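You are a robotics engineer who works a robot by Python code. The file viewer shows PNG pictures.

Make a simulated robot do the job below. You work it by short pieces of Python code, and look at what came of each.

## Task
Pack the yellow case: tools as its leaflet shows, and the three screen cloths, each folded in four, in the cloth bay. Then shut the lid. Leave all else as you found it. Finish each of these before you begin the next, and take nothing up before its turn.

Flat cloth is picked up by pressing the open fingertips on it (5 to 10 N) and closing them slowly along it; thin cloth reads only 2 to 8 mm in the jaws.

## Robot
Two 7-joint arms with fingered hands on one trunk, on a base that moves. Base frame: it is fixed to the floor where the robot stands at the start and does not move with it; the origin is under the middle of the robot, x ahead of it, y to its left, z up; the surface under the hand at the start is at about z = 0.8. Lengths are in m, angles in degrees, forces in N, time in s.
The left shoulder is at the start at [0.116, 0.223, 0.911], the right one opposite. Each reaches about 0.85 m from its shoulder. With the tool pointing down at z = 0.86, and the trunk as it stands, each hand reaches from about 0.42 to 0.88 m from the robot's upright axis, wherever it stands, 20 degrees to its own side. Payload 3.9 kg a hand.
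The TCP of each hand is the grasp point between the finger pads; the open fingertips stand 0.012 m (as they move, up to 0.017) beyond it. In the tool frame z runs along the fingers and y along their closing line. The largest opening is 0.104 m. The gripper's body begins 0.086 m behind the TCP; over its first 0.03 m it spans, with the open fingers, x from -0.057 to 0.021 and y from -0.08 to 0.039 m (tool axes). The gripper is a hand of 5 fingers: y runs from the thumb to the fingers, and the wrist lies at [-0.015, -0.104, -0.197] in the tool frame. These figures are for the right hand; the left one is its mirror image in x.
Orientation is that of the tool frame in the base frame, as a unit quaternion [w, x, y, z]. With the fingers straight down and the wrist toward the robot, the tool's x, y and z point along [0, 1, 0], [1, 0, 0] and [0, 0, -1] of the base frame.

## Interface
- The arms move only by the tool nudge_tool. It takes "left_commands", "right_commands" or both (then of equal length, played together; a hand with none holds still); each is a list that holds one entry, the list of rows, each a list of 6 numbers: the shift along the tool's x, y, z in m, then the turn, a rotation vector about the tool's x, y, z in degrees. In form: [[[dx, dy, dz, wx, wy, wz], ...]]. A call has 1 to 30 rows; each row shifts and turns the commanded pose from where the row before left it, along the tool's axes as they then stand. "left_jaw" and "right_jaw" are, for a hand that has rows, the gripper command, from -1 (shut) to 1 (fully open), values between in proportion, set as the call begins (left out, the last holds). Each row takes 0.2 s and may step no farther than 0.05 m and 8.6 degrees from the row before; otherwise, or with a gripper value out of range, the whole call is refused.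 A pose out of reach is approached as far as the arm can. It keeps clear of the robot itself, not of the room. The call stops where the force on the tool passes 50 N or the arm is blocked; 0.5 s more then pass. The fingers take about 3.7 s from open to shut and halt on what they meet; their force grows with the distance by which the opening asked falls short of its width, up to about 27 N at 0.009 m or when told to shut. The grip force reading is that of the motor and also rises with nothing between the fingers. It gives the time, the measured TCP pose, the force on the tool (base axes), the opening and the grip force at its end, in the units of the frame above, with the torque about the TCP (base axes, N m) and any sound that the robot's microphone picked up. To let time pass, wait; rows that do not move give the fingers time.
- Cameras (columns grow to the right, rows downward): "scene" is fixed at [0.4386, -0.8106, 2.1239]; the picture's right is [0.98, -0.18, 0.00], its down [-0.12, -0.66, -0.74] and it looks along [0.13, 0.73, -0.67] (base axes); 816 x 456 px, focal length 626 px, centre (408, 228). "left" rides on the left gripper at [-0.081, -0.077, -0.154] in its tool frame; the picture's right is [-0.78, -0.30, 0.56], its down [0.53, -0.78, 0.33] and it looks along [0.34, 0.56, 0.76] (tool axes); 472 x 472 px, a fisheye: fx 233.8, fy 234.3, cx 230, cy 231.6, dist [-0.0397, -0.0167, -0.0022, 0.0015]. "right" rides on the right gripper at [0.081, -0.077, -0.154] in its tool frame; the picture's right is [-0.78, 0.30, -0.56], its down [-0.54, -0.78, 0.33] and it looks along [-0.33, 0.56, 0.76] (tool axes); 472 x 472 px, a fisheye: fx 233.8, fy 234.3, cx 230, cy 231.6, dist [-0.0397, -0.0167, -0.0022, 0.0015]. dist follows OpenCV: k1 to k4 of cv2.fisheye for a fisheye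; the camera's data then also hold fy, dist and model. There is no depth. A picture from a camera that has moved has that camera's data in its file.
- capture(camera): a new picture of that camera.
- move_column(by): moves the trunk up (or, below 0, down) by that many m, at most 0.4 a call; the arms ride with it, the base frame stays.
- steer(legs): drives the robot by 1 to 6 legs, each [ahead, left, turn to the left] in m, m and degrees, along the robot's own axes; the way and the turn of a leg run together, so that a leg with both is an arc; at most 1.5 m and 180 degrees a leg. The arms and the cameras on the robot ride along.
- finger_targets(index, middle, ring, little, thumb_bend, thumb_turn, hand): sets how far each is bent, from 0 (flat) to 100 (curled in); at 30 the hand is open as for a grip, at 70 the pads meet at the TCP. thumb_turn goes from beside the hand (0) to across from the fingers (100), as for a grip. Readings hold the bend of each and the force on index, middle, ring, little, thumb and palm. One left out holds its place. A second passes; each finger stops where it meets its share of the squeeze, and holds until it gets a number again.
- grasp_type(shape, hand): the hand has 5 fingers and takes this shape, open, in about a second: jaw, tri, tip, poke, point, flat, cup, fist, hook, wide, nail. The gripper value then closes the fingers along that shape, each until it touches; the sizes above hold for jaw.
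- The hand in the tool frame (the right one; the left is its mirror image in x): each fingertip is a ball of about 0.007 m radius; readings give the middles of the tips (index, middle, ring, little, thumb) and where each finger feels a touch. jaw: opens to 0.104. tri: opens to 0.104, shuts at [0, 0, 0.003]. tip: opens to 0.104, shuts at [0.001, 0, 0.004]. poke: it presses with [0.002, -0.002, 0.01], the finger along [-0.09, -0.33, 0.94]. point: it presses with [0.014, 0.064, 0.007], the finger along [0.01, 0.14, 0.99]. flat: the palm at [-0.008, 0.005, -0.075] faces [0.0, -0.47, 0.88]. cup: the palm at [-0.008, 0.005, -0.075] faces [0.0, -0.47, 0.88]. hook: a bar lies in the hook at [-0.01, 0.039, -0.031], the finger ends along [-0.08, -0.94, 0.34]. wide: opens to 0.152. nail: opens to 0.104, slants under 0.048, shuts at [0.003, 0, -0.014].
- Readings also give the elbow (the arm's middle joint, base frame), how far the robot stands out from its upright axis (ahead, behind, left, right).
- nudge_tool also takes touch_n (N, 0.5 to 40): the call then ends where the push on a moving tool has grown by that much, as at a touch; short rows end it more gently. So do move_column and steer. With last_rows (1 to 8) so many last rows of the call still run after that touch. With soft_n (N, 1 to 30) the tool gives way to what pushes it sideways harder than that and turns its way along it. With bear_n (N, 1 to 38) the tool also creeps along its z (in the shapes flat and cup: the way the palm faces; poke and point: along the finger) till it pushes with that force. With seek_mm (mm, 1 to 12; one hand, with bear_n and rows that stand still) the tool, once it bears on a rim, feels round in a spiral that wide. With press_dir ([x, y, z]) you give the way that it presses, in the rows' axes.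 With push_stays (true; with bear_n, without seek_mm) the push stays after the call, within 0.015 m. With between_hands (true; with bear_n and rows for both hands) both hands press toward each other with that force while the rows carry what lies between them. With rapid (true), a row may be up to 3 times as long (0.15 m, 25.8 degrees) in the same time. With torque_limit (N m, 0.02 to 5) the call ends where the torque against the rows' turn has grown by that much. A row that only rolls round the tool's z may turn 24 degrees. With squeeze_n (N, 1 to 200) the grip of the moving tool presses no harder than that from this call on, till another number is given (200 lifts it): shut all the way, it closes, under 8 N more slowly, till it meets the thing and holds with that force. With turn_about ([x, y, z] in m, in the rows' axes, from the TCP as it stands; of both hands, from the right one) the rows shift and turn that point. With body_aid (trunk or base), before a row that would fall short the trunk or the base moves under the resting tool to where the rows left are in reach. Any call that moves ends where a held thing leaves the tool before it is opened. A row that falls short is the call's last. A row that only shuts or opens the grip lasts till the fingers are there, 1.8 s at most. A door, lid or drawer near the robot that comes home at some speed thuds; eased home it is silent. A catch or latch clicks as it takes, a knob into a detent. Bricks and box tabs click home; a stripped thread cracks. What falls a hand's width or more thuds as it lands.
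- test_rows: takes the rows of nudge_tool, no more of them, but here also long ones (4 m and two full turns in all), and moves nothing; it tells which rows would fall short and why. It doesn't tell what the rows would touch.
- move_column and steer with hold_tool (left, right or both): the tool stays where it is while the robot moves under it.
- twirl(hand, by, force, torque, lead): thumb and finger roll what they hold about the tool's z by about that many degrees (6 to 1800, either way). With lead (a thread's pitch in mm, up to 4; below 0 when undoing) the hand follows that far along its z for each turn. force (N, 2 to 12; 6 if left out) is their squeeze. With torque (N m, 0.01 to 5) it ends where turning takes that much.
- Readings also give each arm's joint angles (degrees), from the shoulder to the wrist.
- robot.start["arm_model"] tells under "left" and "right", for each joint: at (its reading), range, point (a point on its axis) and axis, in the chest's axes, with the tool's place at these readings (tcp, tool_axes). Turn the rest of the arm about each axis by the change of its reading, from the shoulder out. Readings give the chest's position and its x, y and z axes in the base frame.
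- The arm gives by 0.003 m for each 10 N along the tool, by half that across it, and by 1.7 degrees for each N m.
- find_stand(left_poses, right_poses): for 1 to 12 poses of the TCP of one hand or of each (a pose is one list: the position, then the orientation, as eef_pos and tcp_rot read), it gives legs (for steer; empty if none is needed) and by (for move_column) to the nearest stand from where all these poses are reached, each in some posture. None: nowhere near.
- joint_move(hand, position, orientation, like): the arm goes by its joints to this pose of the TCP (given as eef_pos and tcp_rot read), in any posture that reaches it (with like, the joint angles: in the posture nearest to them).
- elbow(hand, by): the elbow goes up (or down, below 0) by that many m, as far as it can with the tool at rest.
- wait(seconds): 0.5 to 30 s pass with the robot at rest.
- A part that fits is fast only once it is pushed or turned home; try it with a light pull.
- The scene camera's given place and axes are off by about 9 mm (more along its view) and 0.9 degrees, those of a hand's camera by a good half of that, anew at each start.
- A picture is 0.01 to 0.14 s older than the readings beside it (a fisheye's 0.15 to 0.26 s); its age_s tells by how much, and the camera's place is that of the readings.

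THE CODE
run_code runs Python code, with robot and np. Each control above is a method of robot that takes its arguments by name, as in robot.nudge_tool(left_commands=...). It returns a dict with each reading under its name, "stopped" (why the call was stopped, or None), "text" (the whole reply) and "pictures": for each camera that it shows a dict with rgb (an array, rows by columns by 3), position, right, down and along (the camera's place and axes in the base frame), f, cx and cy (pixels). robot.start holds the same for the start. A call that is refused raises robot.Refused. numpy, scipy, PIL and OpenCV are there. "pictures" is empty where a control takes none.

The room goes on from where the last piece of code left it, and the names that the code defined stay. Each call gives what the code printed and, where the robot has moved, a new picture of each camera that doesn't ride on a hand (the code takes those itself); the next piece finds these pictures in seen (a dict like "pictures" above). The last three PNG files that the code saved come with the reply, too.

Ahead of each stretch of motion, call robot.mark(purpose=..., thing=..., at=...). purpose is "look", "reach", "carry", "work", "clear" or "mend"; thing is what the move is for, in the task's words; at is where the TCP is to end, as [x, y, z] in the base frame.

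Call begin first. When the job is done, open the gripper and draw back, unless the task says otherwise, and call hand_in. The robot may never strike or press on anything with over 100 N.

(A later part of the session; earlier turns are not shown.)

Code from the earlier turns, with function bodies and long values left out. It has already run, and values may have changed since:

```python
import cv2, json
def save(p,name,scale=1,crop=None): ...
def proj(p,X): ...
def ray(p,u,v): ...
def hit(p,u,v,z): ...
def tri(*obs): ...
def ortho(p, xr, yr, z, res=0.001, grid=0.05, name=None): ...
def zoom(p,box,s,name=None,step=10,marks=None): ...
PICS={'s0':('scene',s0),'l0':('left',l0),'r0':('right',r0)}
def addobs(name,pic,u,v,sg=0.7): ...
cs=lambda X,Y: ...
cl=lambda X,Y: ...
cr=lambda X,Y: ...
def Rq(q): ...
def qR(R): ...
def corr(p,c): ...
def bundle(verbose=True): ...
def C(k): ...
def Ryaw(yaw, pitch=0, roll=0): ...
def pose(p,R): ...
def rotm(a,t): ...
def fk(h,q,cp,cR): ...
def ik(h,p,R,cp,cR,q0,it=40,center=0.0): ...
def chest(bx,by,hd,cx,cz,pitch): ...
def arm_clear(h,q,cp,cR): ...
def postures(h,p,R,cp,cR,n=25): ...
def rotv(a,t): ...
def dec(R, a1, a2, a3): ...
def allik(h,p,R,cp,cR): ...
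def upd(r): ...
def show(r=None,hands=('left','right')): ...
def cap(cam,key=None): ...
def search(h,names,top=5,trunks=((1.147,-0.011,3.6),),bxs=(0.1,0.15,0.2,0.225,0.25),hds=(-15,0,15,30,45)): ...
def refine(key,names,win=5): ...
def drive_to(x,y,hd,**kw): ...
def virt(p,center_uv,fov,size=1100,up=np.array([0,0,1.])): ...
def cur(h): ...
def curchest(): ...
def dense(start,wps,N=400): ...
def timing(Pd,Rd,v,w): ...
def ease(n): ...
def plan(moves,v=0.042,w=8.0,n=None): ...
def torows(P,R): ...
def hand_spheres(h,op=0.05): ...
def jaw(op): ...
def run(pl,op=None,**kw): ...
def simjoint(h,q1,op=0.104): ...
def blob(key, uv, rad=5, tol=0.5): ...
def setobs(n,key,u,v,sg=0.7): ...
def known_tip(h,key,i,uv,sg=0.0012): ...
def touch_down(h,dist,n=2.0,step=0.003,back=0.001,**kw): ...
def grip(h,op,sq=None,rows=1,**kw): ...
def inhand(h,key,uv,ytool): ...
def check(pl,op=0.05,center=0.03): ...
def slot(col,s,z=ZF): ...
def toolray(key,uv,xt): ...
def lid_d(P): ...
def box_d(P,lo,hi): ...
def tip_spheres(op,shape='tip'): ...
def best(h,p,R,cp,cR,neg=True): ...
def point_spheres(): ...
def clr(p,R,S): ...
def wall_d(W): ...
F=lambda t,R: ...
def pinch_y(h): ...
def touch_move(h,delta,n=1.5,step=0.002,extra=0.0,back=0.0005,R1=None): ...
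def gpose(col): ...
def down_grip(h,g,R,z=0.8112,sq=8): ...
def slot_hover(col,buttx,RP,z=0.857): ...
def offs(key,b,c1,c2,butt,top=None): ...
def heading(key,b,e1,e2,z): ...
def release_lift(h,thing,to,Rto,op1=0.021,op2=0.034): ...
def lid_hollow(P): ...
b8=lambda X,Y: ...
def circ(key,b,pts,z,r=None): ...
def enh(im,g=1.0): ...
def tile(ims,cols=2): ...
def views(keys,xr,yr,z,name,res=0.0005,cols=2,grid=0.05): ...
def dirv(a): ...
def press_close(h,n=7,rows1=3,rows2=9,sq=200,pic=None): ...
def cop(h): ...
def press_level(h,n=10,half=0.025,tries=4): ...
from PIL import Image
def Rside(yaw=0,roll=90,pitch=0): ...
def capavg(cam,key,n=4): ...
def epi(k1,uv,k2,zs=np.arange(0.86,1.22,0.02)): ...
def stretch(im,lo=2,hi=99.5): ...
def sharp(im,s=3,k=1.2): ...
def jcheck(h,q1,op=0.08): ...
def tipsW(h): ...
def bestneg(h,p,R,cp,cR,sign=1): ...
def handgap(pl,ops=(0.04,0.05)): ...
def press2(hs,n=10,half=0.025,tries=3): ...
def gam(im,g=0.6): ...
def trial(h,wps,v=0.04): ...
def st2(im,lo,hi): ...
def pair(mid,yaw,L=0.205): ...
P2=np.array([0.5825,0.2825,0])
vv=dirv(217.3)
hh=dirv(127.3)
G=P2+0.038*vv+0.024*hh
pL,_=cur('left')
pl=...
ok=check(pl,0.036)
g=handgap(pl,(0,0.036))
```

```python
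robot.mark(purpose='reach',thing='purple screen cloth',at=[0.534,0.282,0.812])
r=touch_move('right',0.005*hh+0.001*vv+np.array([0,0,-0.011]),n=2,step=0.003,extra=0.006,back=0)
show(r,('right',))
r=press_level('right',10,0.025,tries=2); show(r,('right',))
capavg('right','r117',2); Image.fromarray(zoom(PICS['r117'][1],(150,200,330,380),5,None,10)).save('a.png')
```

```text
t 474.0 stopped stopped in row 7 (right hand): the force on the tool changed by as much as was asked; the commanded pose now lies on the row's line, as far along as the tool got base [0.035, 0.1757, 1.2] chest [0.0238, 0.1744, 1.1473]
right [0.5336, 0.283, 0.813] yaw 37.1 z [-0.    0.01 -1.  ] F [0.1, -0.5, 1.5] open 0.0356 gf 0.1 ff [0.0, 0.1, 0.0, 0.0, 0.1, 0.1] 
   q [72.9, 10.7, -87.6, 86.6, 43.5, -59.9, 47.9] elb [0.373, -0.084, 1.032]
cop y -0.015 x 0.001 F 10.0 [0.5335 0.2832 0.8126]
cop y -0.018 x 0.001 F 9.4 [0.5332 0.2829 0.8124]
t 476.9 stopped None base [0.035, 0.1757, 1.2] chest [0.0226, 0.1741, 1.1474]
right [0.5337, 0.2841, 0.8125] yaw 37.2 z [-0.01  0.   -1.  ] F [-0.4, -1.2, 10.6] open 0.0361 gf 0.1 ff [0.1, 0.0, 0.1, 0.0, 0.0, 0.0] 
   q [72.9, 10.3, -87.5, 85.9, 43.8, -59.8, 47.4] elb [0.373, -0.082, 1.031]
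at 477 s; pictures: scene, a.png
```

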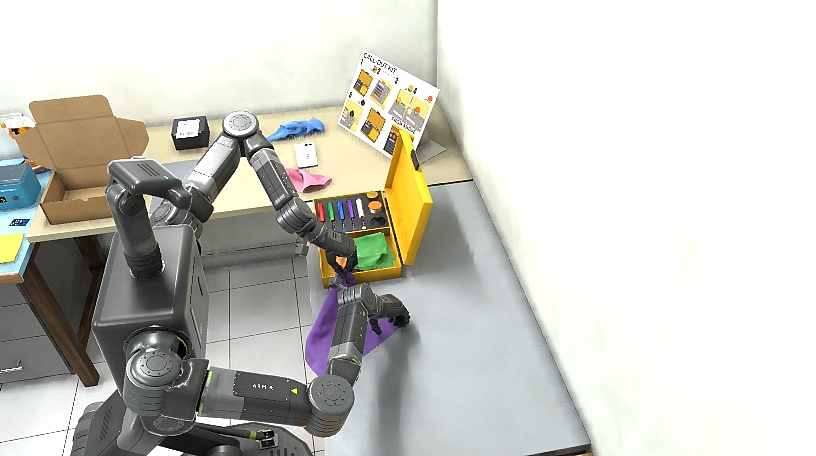

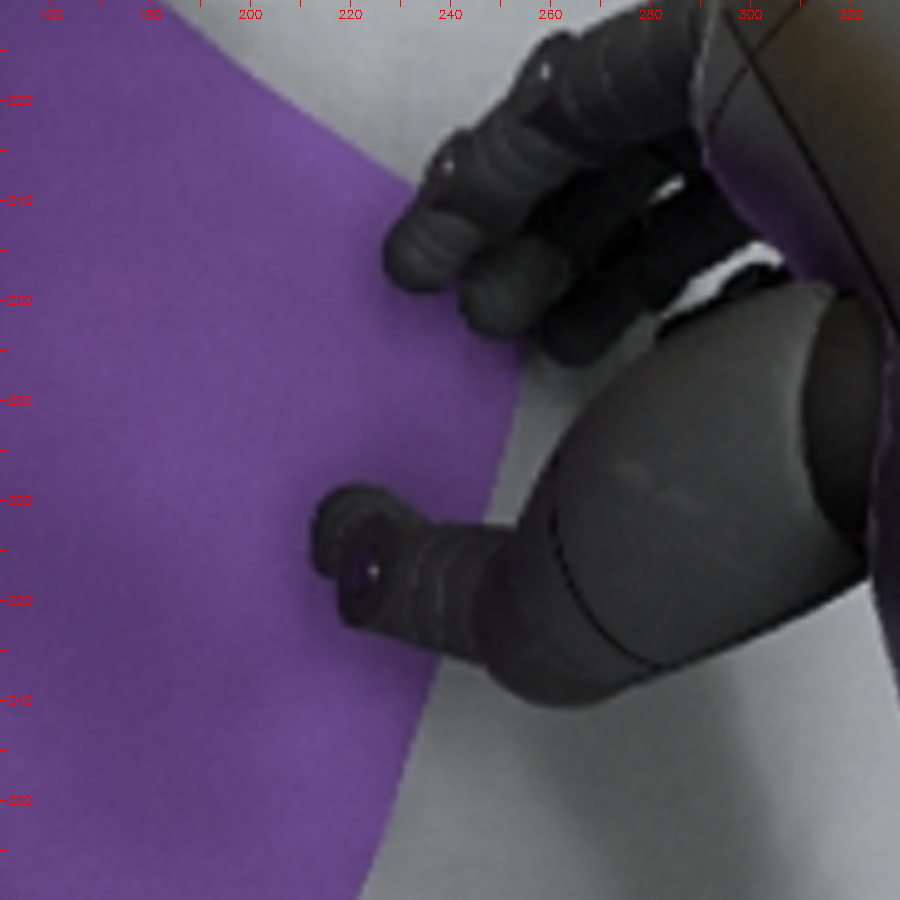

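```python
print(cop('right'))
robot.mark(purpose='work',thing='purple screen cloth',at=[0.534,0.284,0.812])
r=upd(robot.nudge_tool(right_commands=[[[0,0,0,0,0,0]]*9],right_jaw=-1,bear_n=10)); show(r,('right',))
capavg('right','r118',2); capavg('left','l65',2)
Image.fromarray(np.hstack([zoom(PICS['r118'][1],(150,200,330,380),5,None,10),zoom(PICS['l65'][1],(240,60,420,240),5,None,10)])).save('a.png')
```

```text
(np.float64(0.025829772247599428), np.float64(0.002056238186003512), np.float64(10.600862067242844))
t 481.1 stopped None base [0.035, 0.1757, 1.2] chest [0.0226, 0.1741, 1.1474]
right [0.5325, 0.2844, 0.8125] yaw 37.2 z [-0.02 -0.   -1.  ] F [-1.6, -1.6, 11.4] open 0.0 gf 26.8 ff [0.0, 0.0, 0.0, 0.1, 0.0, 0.0] 
   q [72.9, 10.1, -87.3, 85.6, 44.5, -60.1, 46.9] elb [0.373, -0.081, 1.032]
at 481 s; pictures: scene, a.png
```

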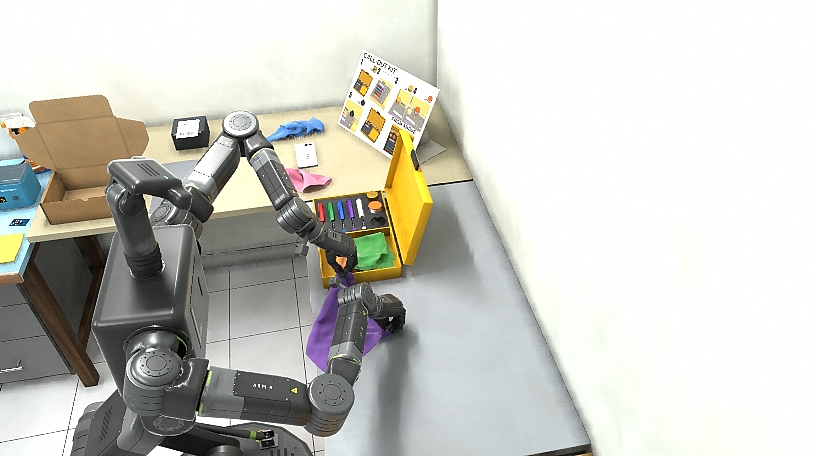

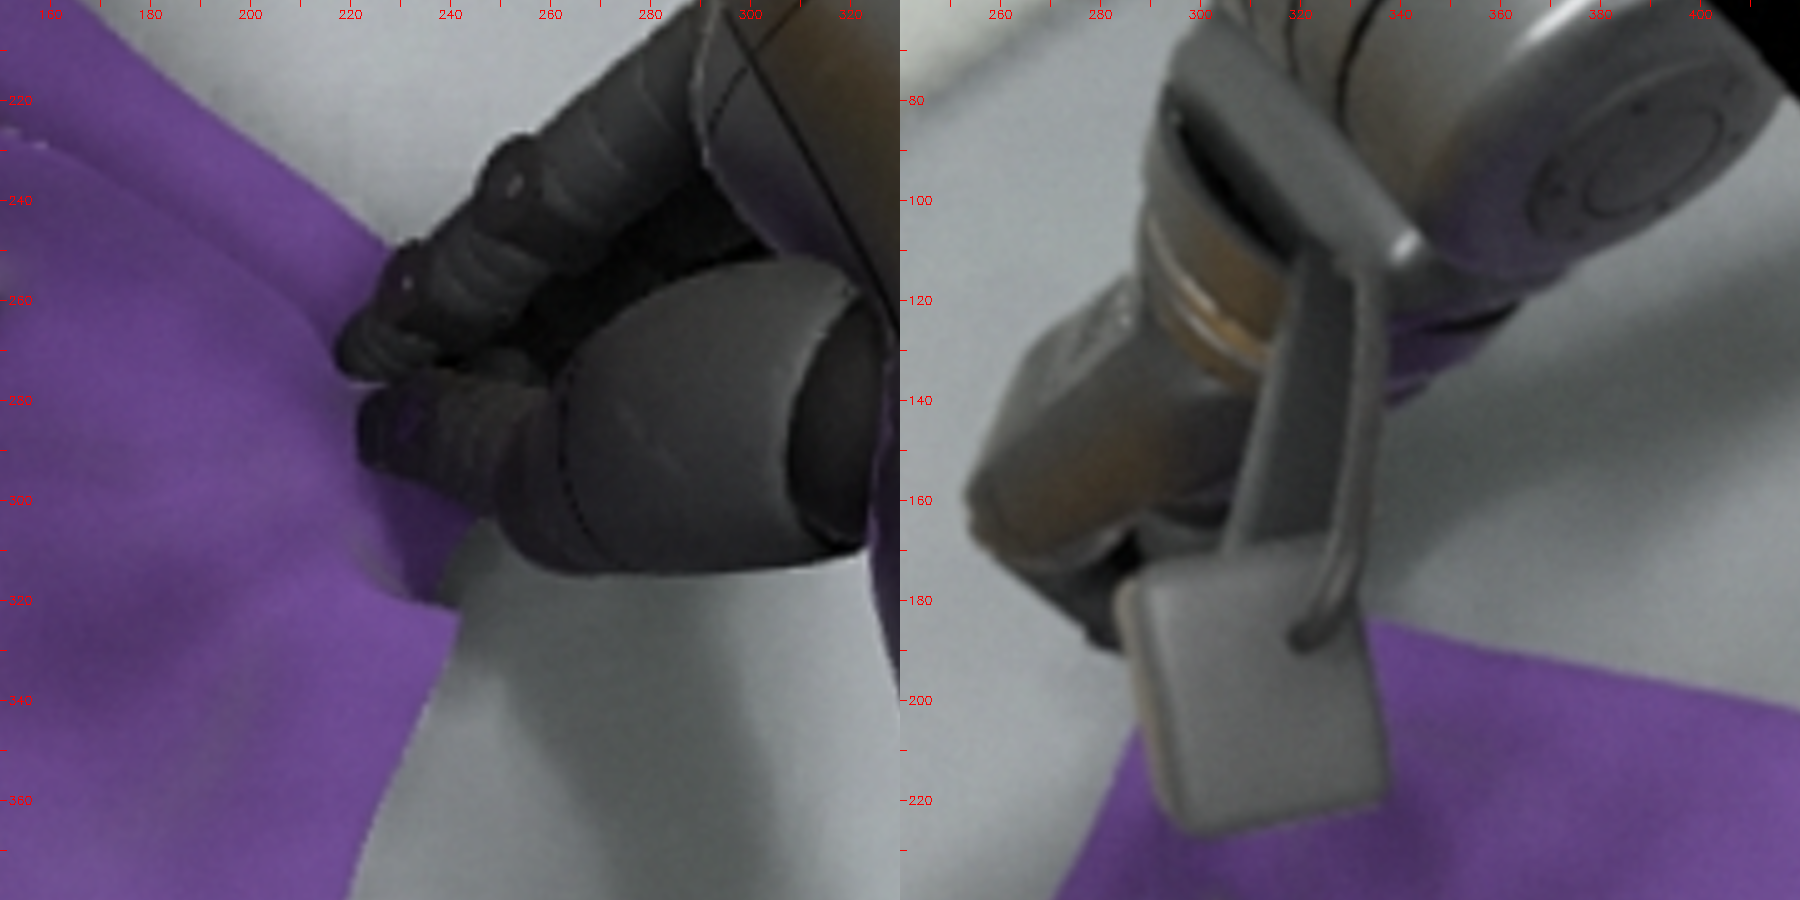

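```python
pR,RR=cur('right'); pL,_=cur('left')
pl=plan({'left':[(np.array([0.455,0.388,0.955]),Ryaw(-4))],'right':[(pR+np.array([0,-0.001,0.015]),Ryaw(37)),(np.array([0.538,0.255,0.868]),Ryaw(33))]},v=0.012,w=3)
ok=check(pl,0.0); g=handgap(pl,(0,0)); print(g.round(3),np.linalg.norm(pl['left'][0]-pl['right'][0],axis=1).round(3))
if ok and g.min()>0.035:
    robot.mark(purpose='work',thing='purple screen cloth',at=[0.538,0.255,0.868])
    r=run(pl); show(r)
    capavg('right','r119',2); capavg('left','l66',2)
    Image.fromarray(tile([zoom(PICS['l66'][1],(0,0,472,472),2,None,20),gam(zoom(PICS['r119'][1],(0,0,472,472),2,None,20),0.8)],2)).save('b.png')
```

```text
left rows 7 ok True jmargin 9 arm-lid 0.226 hand-lid 0.150 (row 7) zmin 0.914 wall 0.449 elbz 1.19 q [112.0, 61.0, -109.0, 132.0, 59.0, -68.0, 73.0] elb [0.22 0.68 1.19]
right rows 7 ok True jmargin 33 arm-lid 0.216 hand-lid 0.155 (row 0) zmin 0.800 wall 0.350 elbz 1.03 q [76.0, 15.0, -82.0, 93.0, 46.0, -68.0, 49.0] elb [ 0.37 -0.11  1.05]
test: every row is in reach
[0.054 0.052 0.05  0.049 0.045 0.043 0.043 0.043] [0.18  0.177 0.173 0.17  0.171 0.174 0.177 0.179]
t 483.6 stopped None base [0.035, 0.1757, 1.2] chest [0.0239, 0.1743, 1.1474]
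left [0.456, 0.388, 0.9544] yaw -4.2 z [-0. -0. -1.] F [0.1, 0.4, -0.3] open 0.0 gf 26.9 ff [0.1, 0.0, 0.0, 0.1, 0.0, 0.0] 
   q [121.1, 59.4, -120.1, 131.9, 59.7, -63.0, 75.9] elb [0.218, 0.673, 1.221]
right [0.539, 0.2527, 0.8619] yaw 32.9 z [ 0.   -0.01 -1.  ] F [0.0, 0.0, 0.1] open 0.0 gf 27.3 ff [0.0, 0.0, 0.1, 0.1, 0.0, 0.0] 
   q [76.4, 15.0, -83.7, 93.1, 45.9, -67.3, 50.0] elb [0.376, -0.109, 1.053]
at 484 s; pictures: scene, b.png
```

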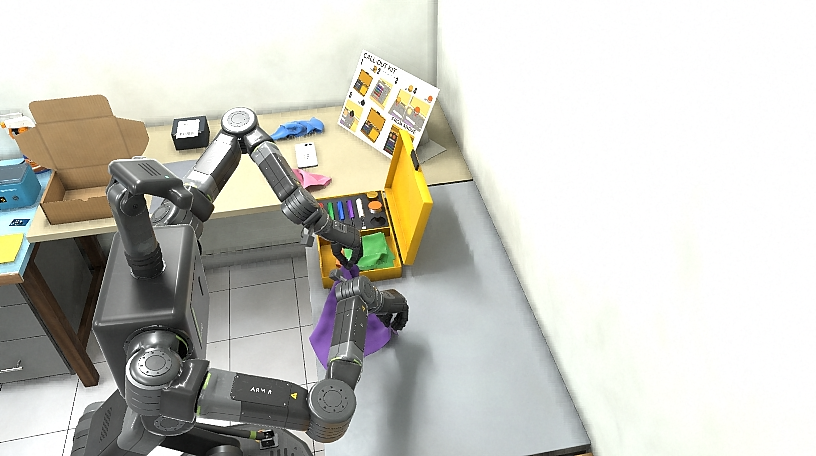

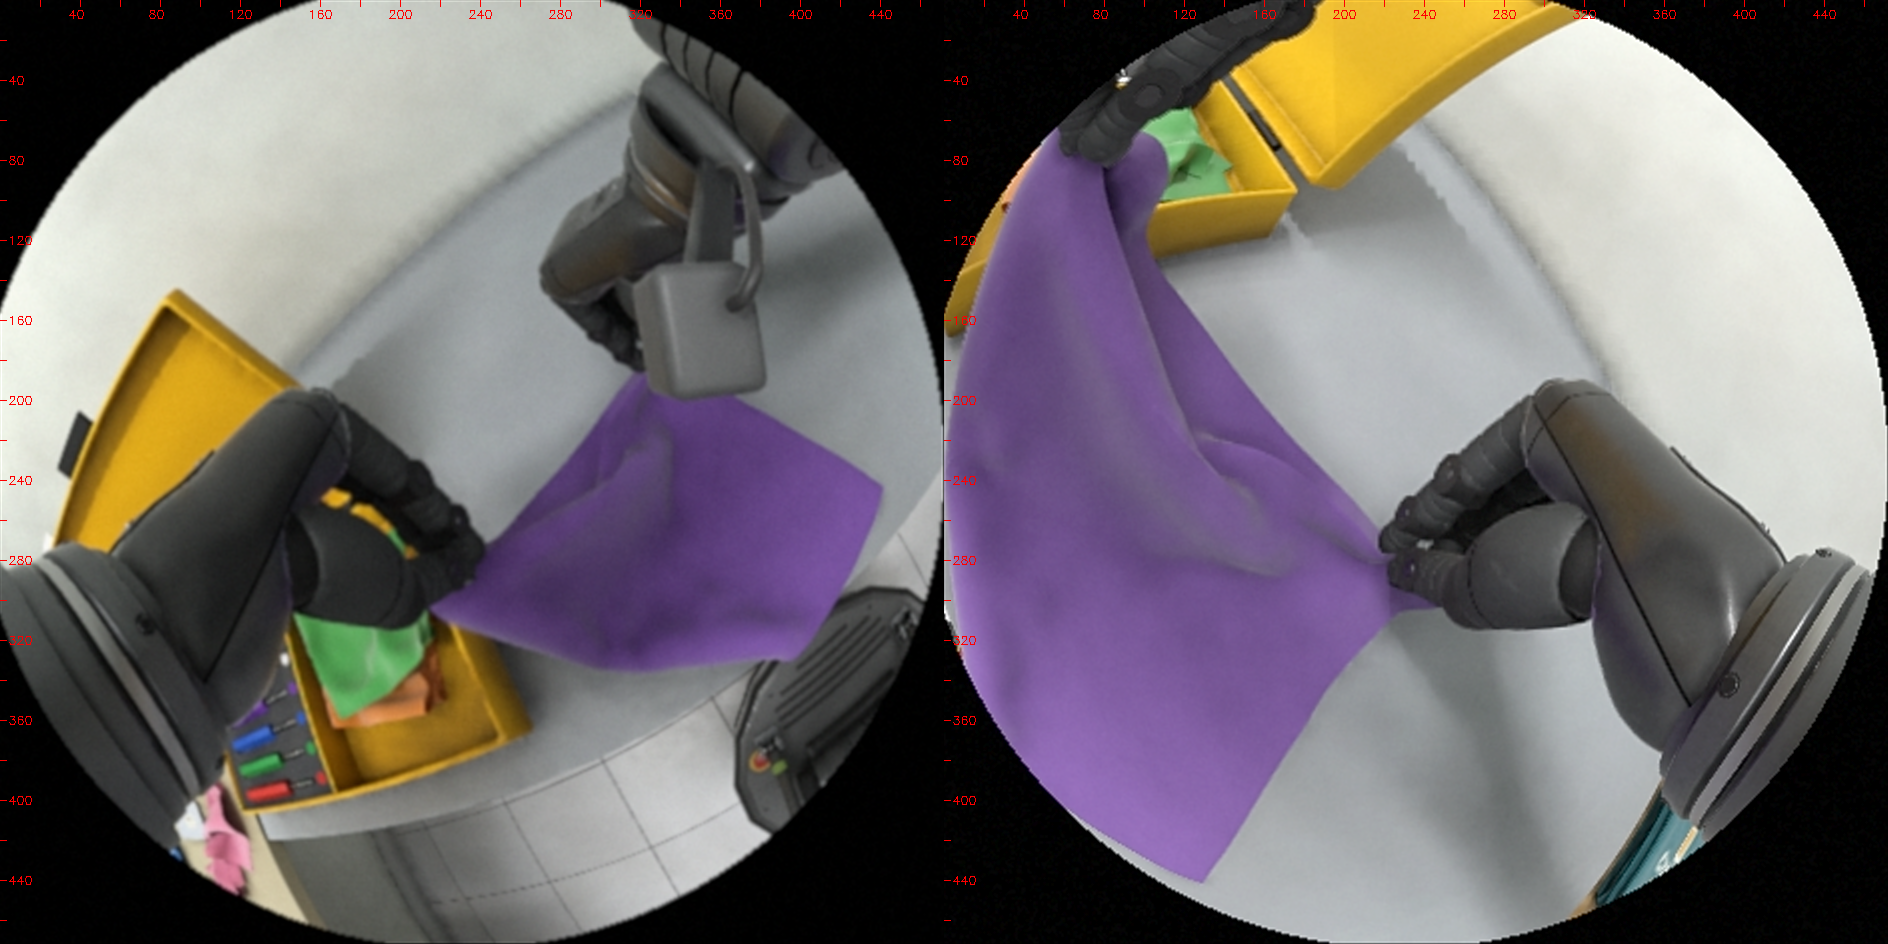

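```python
wl=[(np.array([0.50,0.36,1.02]),Ryaw(-6)),(np.array([0.56,0.305,1.08]),Ryaw(-8)),(np.array([0.595,0.27,1.095]),Ryaw(-10))]
wr=[(np.array([0.565,0.19,0.955]),Ryaw(31)),(np.array([0.588,0.115,1.05]),Ryaw(26)),(np.array([0.595,0.068,1.095]),Ryaw(20))]
pl=plan({'left':wl,'right':wr},v=0.022,w=4)
ok=check(pl,0.0); g=handgap(pl,(0,0)); d=np.linalg.norm(pl['left'][0]-pl['right'][0],axis=1); print(g.round(3),d.round(3))
if ok and g.min()>0.03 and d.max()<0.205:
    robot.mark(purpose='work',thing='purple screen cloth',at=[0.595,0.068,1.095])
    r=run(pl); show(r)
    capavg('scene','s49',2); capavg('right','r120',2); capavg('left','l67',2)
    Image.fromarray(zoom(PICS['s49'][1],(340,220,470,390),6,None,10)).save('a.png')
    Image.fromarray(tile([zoom(PICS['l67'][1],(0,0,472,472),2,None,20),gam(zoom(PICS['r120'][1],(0,0,472,472),2,None,20),0.8)],2)).save('b.png')
```

```text
left rows 16 ok True jmargin 12 arm-lid 0.205 hand-lid 0.130 (row 8) zmin 0.942 wall 0.305 elbz 1.22 q [114.0, 31.0, -93.0, 91.0, 79.0, -74.0, 52.0] elb [0.33 0.55 1.25]
right rows 16 ok True jmargin 31 arm-lid 0.247 hand-lid 0.188 (row 0) zmin 0.850 wall 0.299 elbz 1.05 q [98.0, 35.0, -69.0, 93.0, 72.0, -84.0, 37.0] elb [ 0.35 -0.22  1.17]
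test: every row is in reach
[0.049 0.048 0.047 0.046 0.045 0.043 0.042 0.041 0.039 0.038 0.036 0.035
 0.033 0.031 0.03  0.03  0.031] [0.184 0.185 0.186 0.188 0.189 0.19  0.191 0.192 0.192 0.193 0.193 0.193
 0.194 0.195 0.198 0.2   0.202]
at 487 s; pictures: scene
```

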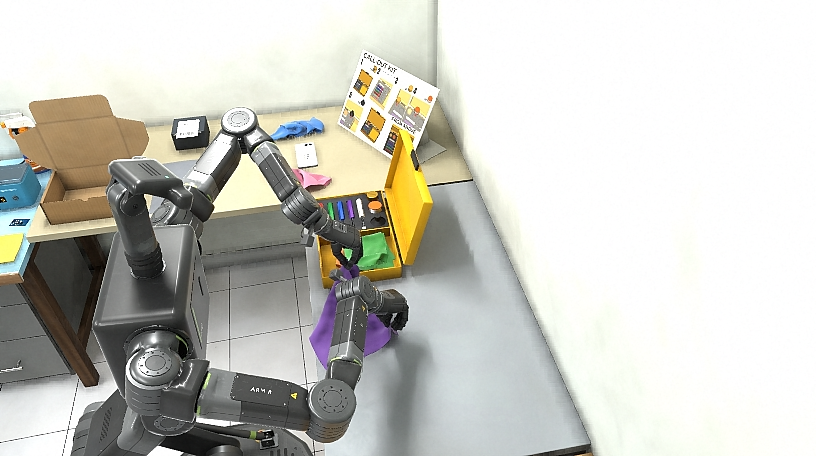

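```python
wl=[(np.array([0.50,0.36,1.02]),Ryaw(-6,0,-2)),(np.array([0.56,0.305,1.08]),Ryaw(-8,0,-4)),(np.array([0.595,0.27,1.095]),Ryaw(-10,0,-5))]
wr=[(np.array([0.565,0.19,0.955]),Ryaw(31,0,2)),(np.array([0.588,0.115,1.05]),Ryaw(24,0,4)),(np.array([0.595,0.068,1.095]),Ryaw(17,0,5))]
pl=plan({'left':wl,'right':wr},v=0.022,w=4)
ok=check(pl,0.0); g=handgap(pl,(0,0)); d=np.linalg.norm(pl['left'][0]-pl['right'][0],axis=1); print(g.round(3),d.round(3))
if ok and g.min()>0.035 and d.max()<0.205:
    robot.mark(purpose='work',thing='purple screen cloth',at=[0.595,0.068,1.095])
    r=run(pl); show(r)
    capavg('scene','s49',2); capavg('right','r120',2); capavg('left','l67',2)
    Image.fromarray(zoom(PICS['s49'][1],(340,220,470,390),6,None,10)).save('a.png')
    Image.fromarray(tile([zoom(PICS['l67'][1],(0,0,472,472),2,None,20),gam(zoom(PICS['r120'][1],(0,0,472,472),2,None,20),0.8)],2)).save('b.png')
```

```text
left rows 16 ok True jmargin 12 arm-lid 0.201 hand-lid 0.128 (row 9) zmin 0.942 wall 0.304 elbz 1.22 q [113.0, 33.0, -91.0, 91.0, 82.0, -71.0, 53.0] elb [0.32 0.56 1.24]
right rows 16 ok True jmargin 32 arm-lid 0.247 hand-lid 0.188 (row 0) zmin 0.850 wall 0.299 elbz 1.05 q [96.0, 36.0, -67.0, 93.0, 73.0, -83.0, 41.0] elb [ 0.35 -0.22  1.17]
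test: every row is in reach
[0.049 0.049 0.049 0.049 0.05  0.05  0.051 0.051 0.052 0.051 0.051 0.051
 0.051 0.051 0.051 0.053 0.054] [0.184 0.185 0.186 0.188 0.189 0.19  0.191 0.192 0.192 0.193 0.193 0.193
 0.194 0.195 0.198 0.2   0.202]
t 494.2 stopped None base [0.035, 0.1757, 1.2] chest [0.0248, 0.1727, 1.1464]
left [0.5947, 0.2699, 1.0948] yaw -9.7 z [-0.02 -0.09 -1.  ] F [-0.1, -1.2, -0.2] open 0.0 gf 27.6 ff [0.0, 0.1, 0.1, 0.0, 0.1, 0.0] 
   q [123.9, 31.6, -106.7, 91.8, 89.7, -61.5, 53.9] elb [0.307, 0.557, 1.286]
right [0.595, 0.0677, 1.0945] yaw 17.3 z [-0.03  0.09 -1.  ] F [-1.0, 1.0, -0.8] open 0.0 gf 26.4 ff [0.1, 0.1, 0.1, 0.1, 0.0, 0.0] 
   q [96.2, 35.9, -66.9, 92.9, 73.1, -83.1, 40.5] elb [0.346, -0.221, 1.165]
at 495 s; pictures: scene, a.png, b.png
```

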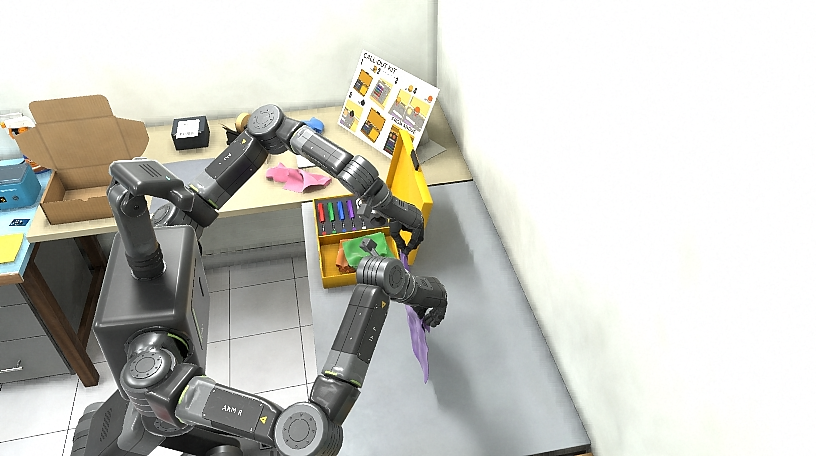

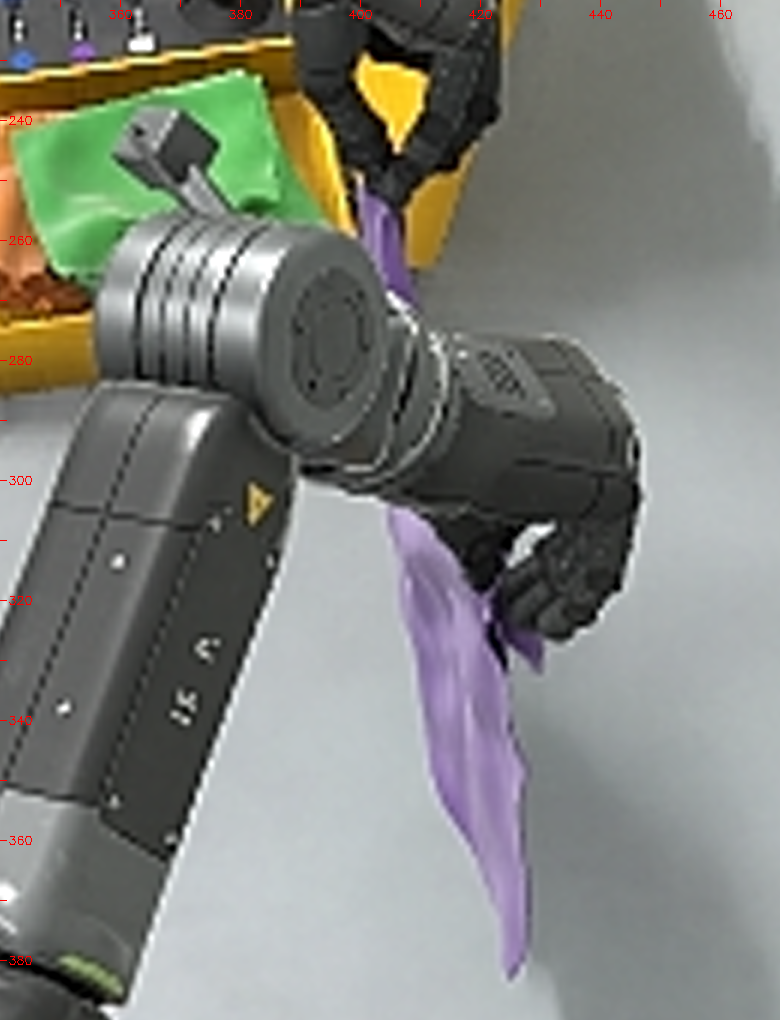

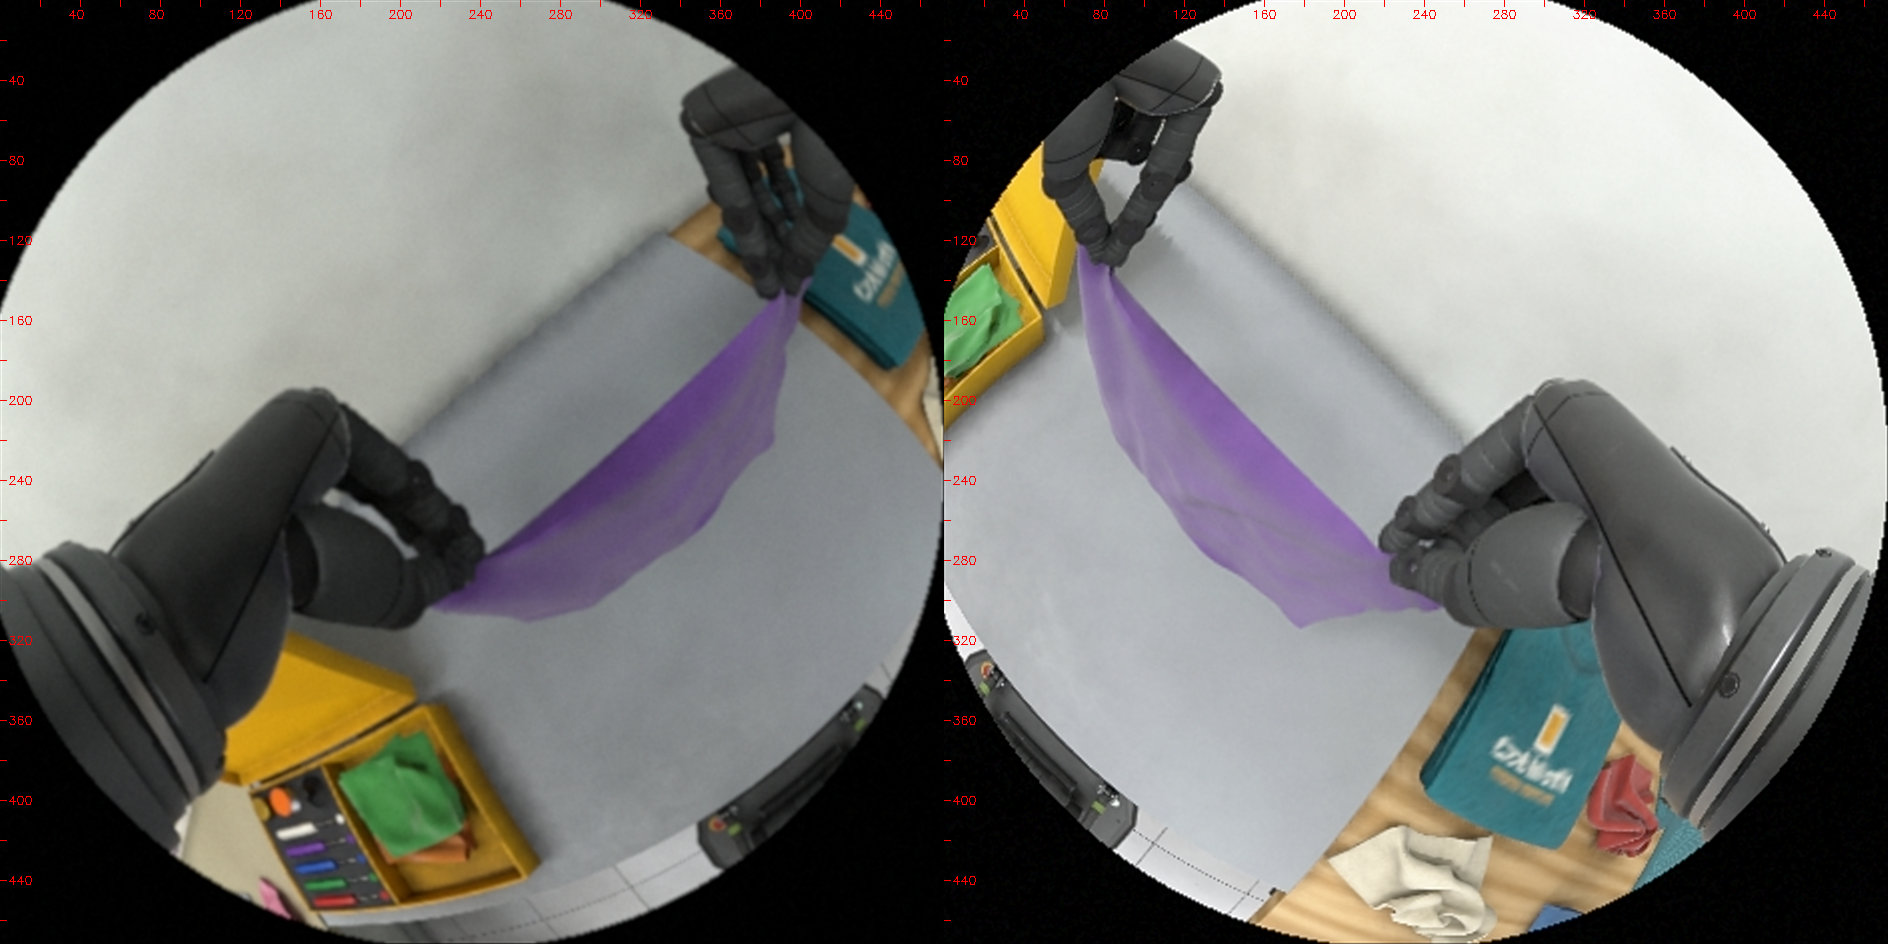

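```python
xz=[(0.603,1.062),(0.588,1.02),(0.515,0.955),(0.443,0.911),(0.395,0.893)]
yl,yr=0.2685,0.0695
wl=[(np.array([x,yl,z]),Ryaw(-10,0,-5)) for x,z in xz]; wr=[(np.array([x,yr,z]),Ryaw(17,0,5)) for x,z in xz]
pl=plan({'left':wl,'right':wr},v=0.02,w=4)
ok=check(pl,0.0); g=handgap(pl,(0,0)); d=np.linalg.norm(pl['left'][0]-pl['right'][0],axis=1); print(g.round(3),d.round(3))
if ok and g.min()>0.035 and d.max()<0.205:
    robot.mark(purpose='work',thing='purple screen cloth',at=[0.395,yr,0.893])
    r=run(pl); show(r)
    capavg('scene','s50',2); capavg('right','r121',2); capavg('left','l68',2)
    Image.fromarray(tile([zoom(PICS['l68'][1],(0,0,472,472),2,None,20),gam(zoom(PICS['r121'][1],(0,0,472,472),2,None,20),0.8)],2)).save('b.png')
    views(['l68','r121','s50'],(0.36,0.62),(0.0,0.34),0.802,'a.png',res=0.00055,cols=3,grid=0.05)
```

```text
left rows 18 ok True jmargin 4 arm-lid 0.180 hand-lid 0.146 (row 3) zmin 0.880 wall 0.297 elbz 1.14 q [93.0, 45.0, -103.0, 140.0, 42.0, -76.0, 94.0] elb [0.3  0.62 1.14]
right rows 18 ok True jmargin 3 arm-lid 0.418 hand-lid 0.375 (row 3) zmin 0.880 wall 0.292 elbz 1.06 q [70.0, 52.0, -79.0, 141.0, 42.0, -80.0, 74.0] elb [ 0.27 -0.29  1.06]
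test: every row is in reach
[0.055 0.053 0.051 0.051 0.051 0.051 0.051 0.051 0.051 0.051 0.051 0.051
 0.051 0.051 0.051 0.051 0.051 0.051 0.051] [0.202 0.201 0.199 0.199 0.199 0.199 0.199 0.199 0.199 0.199 0.199 0.199
 0.199 0.199 0.199 0.199 0.199 0.199 0.199]
t 499.1 stopped None base [0.035, 0.1757, 1.2] chest [0.0237, 0.1725, 1.1455]
left [0.3961, 0.2697, 0.8934] yaw -10.1 z [-0.01 -0.08 -1.  ] F [0.3, 0.0, -0.2] open 0.0 gf 26.9 ff [0.1, 0.1, 0.0, 0.0, 0.0, 0.0] 
   q [108.8, 40.0, -119.5, 139.3, 42.5, -67.3, 103.6] elb [0.31, 0.599, 1.203]
right [0.3958, 0.07, 0.8924] yaw 16.8 z [-0.02  0.08 -1.  ] F [0.1, 0.2, 0.3] open 0.0 gf 26.9 ff [0.1, 0.1, 0.1, 0.0, 0.0, 0.1] 
   q [70.5, 52.0, -79.3, 140.9, 41.1, -79.8, 74.1] elb [0.273, -0.291, 1.062]
at 500 s; pictures: scene, b.png, a.png
```

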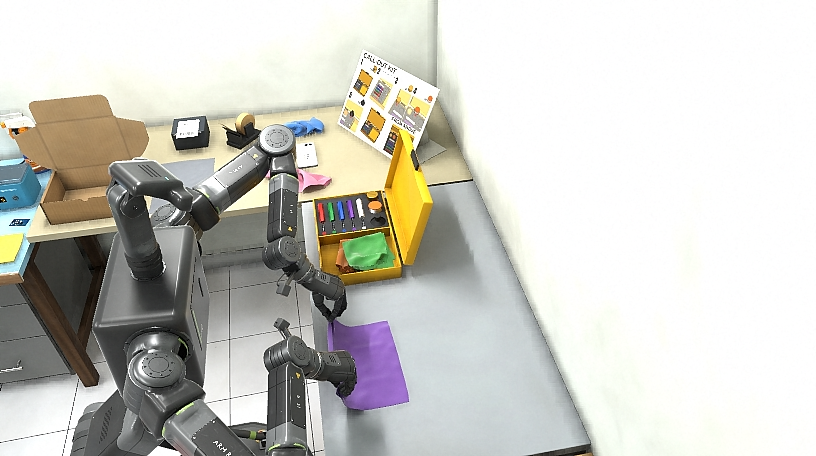

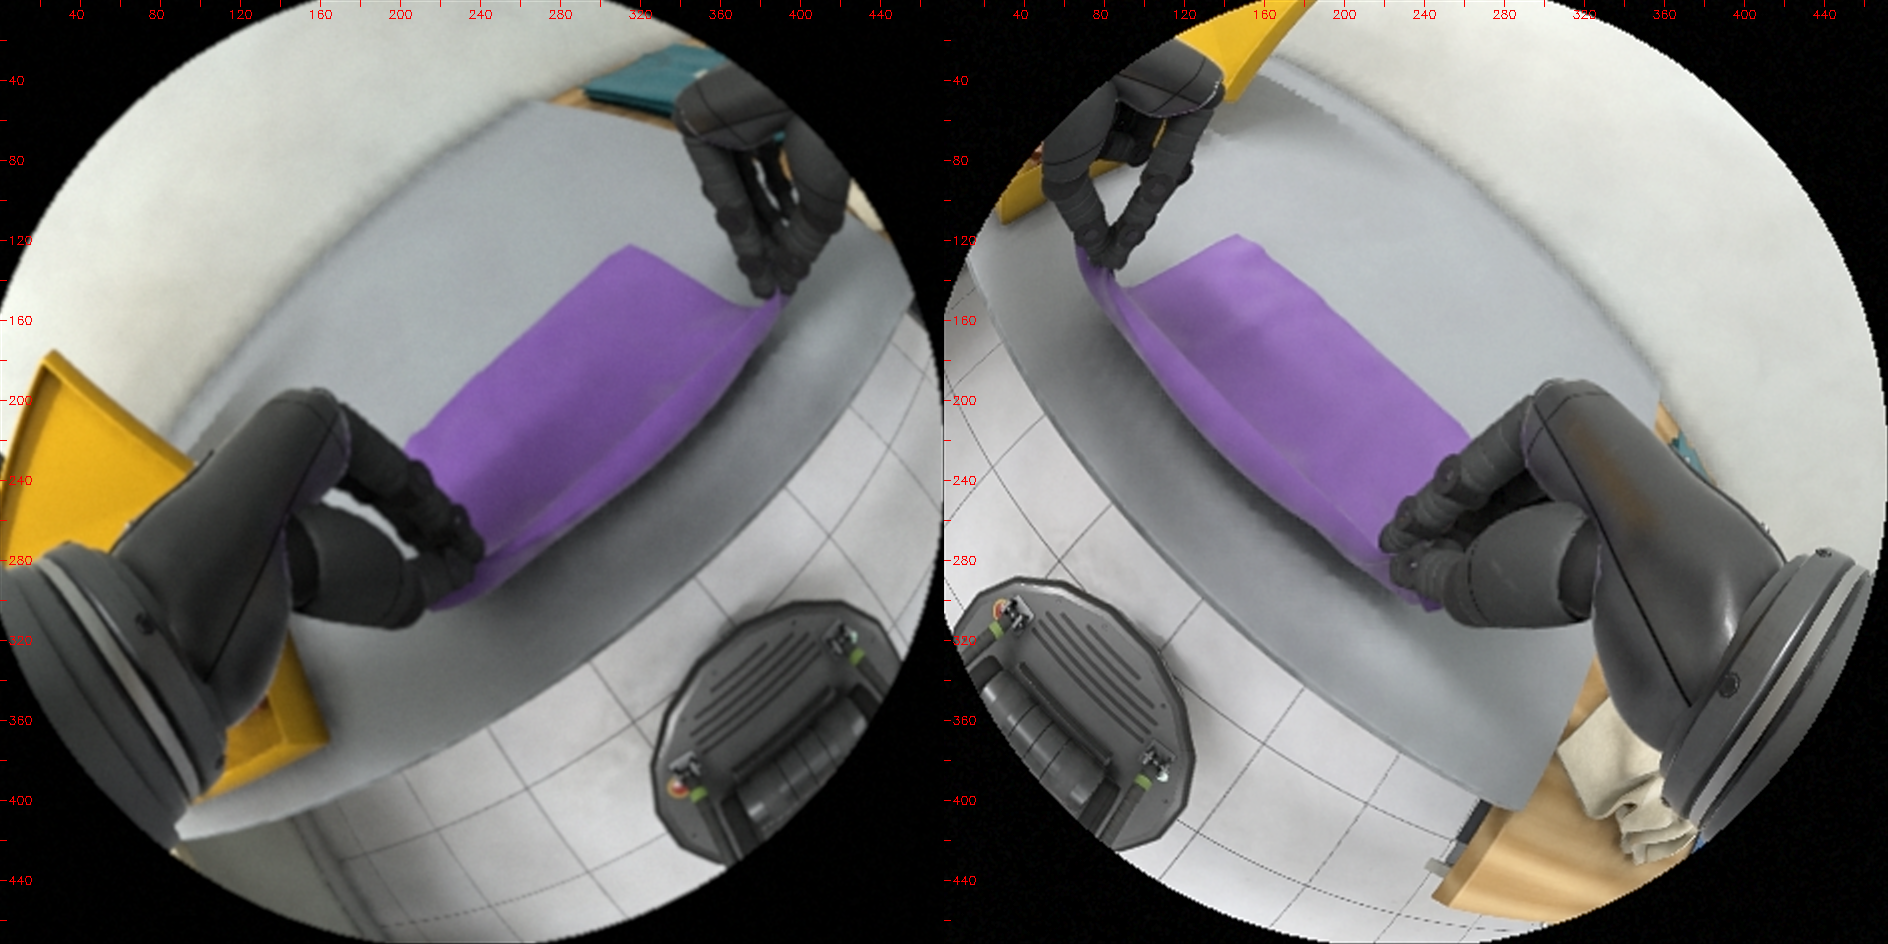

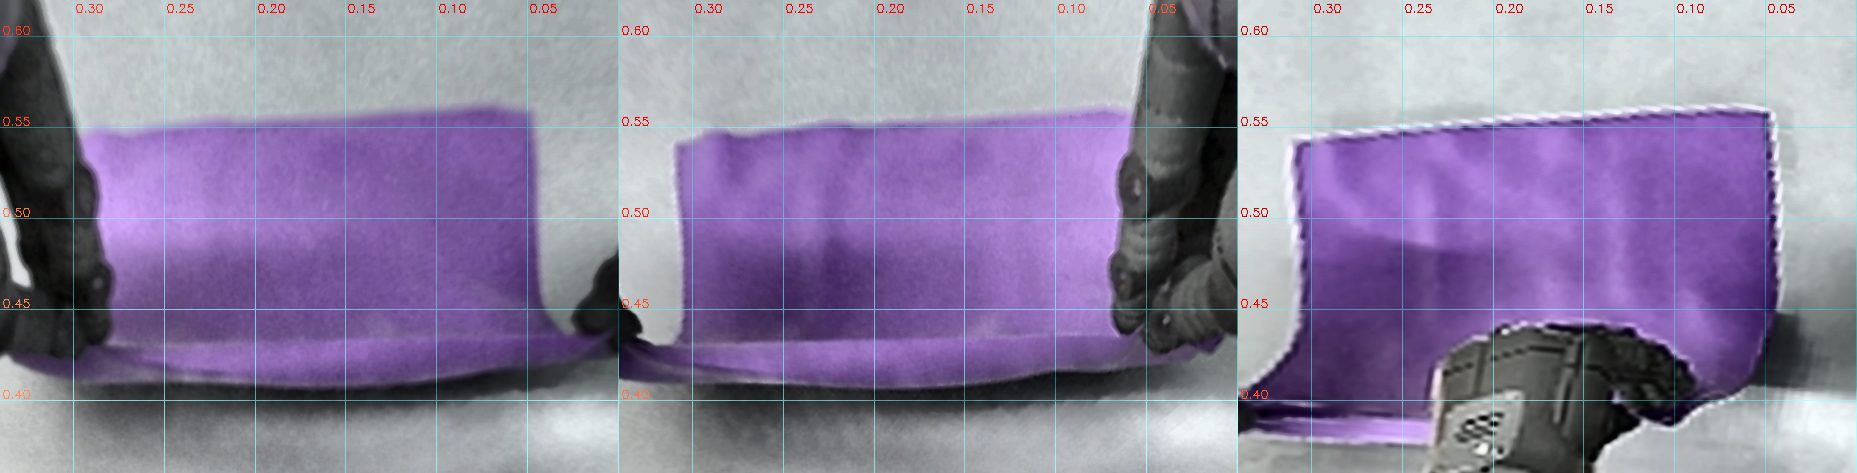

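```python
TL=np.array([0.499,0.281]); TR=np.array([0.527,0.082])
def wp(T,y0,x0):
    return [np.array([x0+(T[0]-x0)*0.42,y0+(T[1]-y0)*0.4,0.892]),np.array([x0+(T[0]-x0)*0.85,y0+(T[1]-y0)*0.85,0.87]),np.array([T[0]+0.006,T[1],0.848]),np.array([T[0]+0.003,T[1],0.832])]
wl=[(p,Ryaw(-10+8*s,0,-5+2*s)) for p,s in zip(wp(TL,0.2685,0.395),(0.3,0.7,1,1))]
wr=[(p,Ryaw(17,0,5-2*s)) for p,s in zip(wp(TR,0.0695,0.395),(0.3,0.7,1,1))]
pl=plan({'left':wl,'right':wr},v=0.016,w=4)
ok=check(pl,0.0); g=handgap(pl,(0,0)); d=np.linalg.norm(pl['left'][0]-pl['right'][0],axis=1); print(g.round(3),d.round(3))
if ok and g.min()>0.025 and d.max()<0.203:
    robot.mark(purpose='work',thing='purple screen cloth',at=[0.527,0.082,0.816])
    r=run(pl); show(r)
    capavg('scene','s51',2); capavg('right','r122',2); capavg('left','l69',2)
    Image.fromarray(tile([zoom(PICS['l69'][1],(0,0,472,472),2,None,20),gam(zoom(PICS['r122'][1],(0,0,472,472),2,None,20),0.8)],2)).save('b.png')
    views(['l69','r122','s51'],(0.36,0.62),(0.0,0.34),0.805,'a.png',res=0.00055,cols=3,grid=0.05)
```

```text
left rows 12 ok True jmargin 5 arm-lid 0.202 hand-lid 0.147 (row 11) zmin 0.819 wall 0.401 elbz 1.12 q [90.0, 38.0, -108.0, 116.0, 39.0, -66.0, 92.0] elb [0.32 0.59 1.12]
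right rows 12 ok True jmargin 3 arm-lid 0.402 hand-lid 0.362 (row 11) zmin 0.819 wall 0.362 elbz 1.03 q [68.0, 42.0, -79.0, 110.0, 41.0, -66.0, 58.0] elb [ 0.31 -0.25  1.03]
test: every row is in reach
[0.05  0.049 0.047 0.045 0.043 0.041 0.038 0.035 0.032 0.029 0.026 0.026
 0.026] [0.2   0.2   0.2   0.199 0.2   0.2   0.2   0.2   0.2   0.201 0.201 0.201
 0.201]
t 506.1 stopped None base [0.035, 0.1757, 1.2] chest [0.0242, 0.1726, 1.1472]
left [0.5018, 0.2805, 0.8321] yaw -2.0 z [-0.   -0.05 -1.  ] F [0.3, -0.5, 0.0] open 0.0 gf 26.4 ff [0.0, 0.0, 0.0, 0.0, 0.0, 0.0] 
   q [100.3, 34.1, -121.0, 116.0, 40.4, -60.0, 100.9] elb [0.334, 0.572, 1.1679]
right [0.53, 0.0817, 0.8325] yaw 17.0 z [-0.02  0.05 -1.  ] F [-0.2, 0.6, 0.3] open 0.0 gf 27.0 ff [0.0, 0.1, 0.0, 0.0, 0.1, 0.0] 
   q [70.2, 41.6, -82.5, 110.1, 41.2, -64.7, 60.0] elb [0.309, -0.247, 1.046]
at 507 s; pictures: scene, b.png, a.png
```

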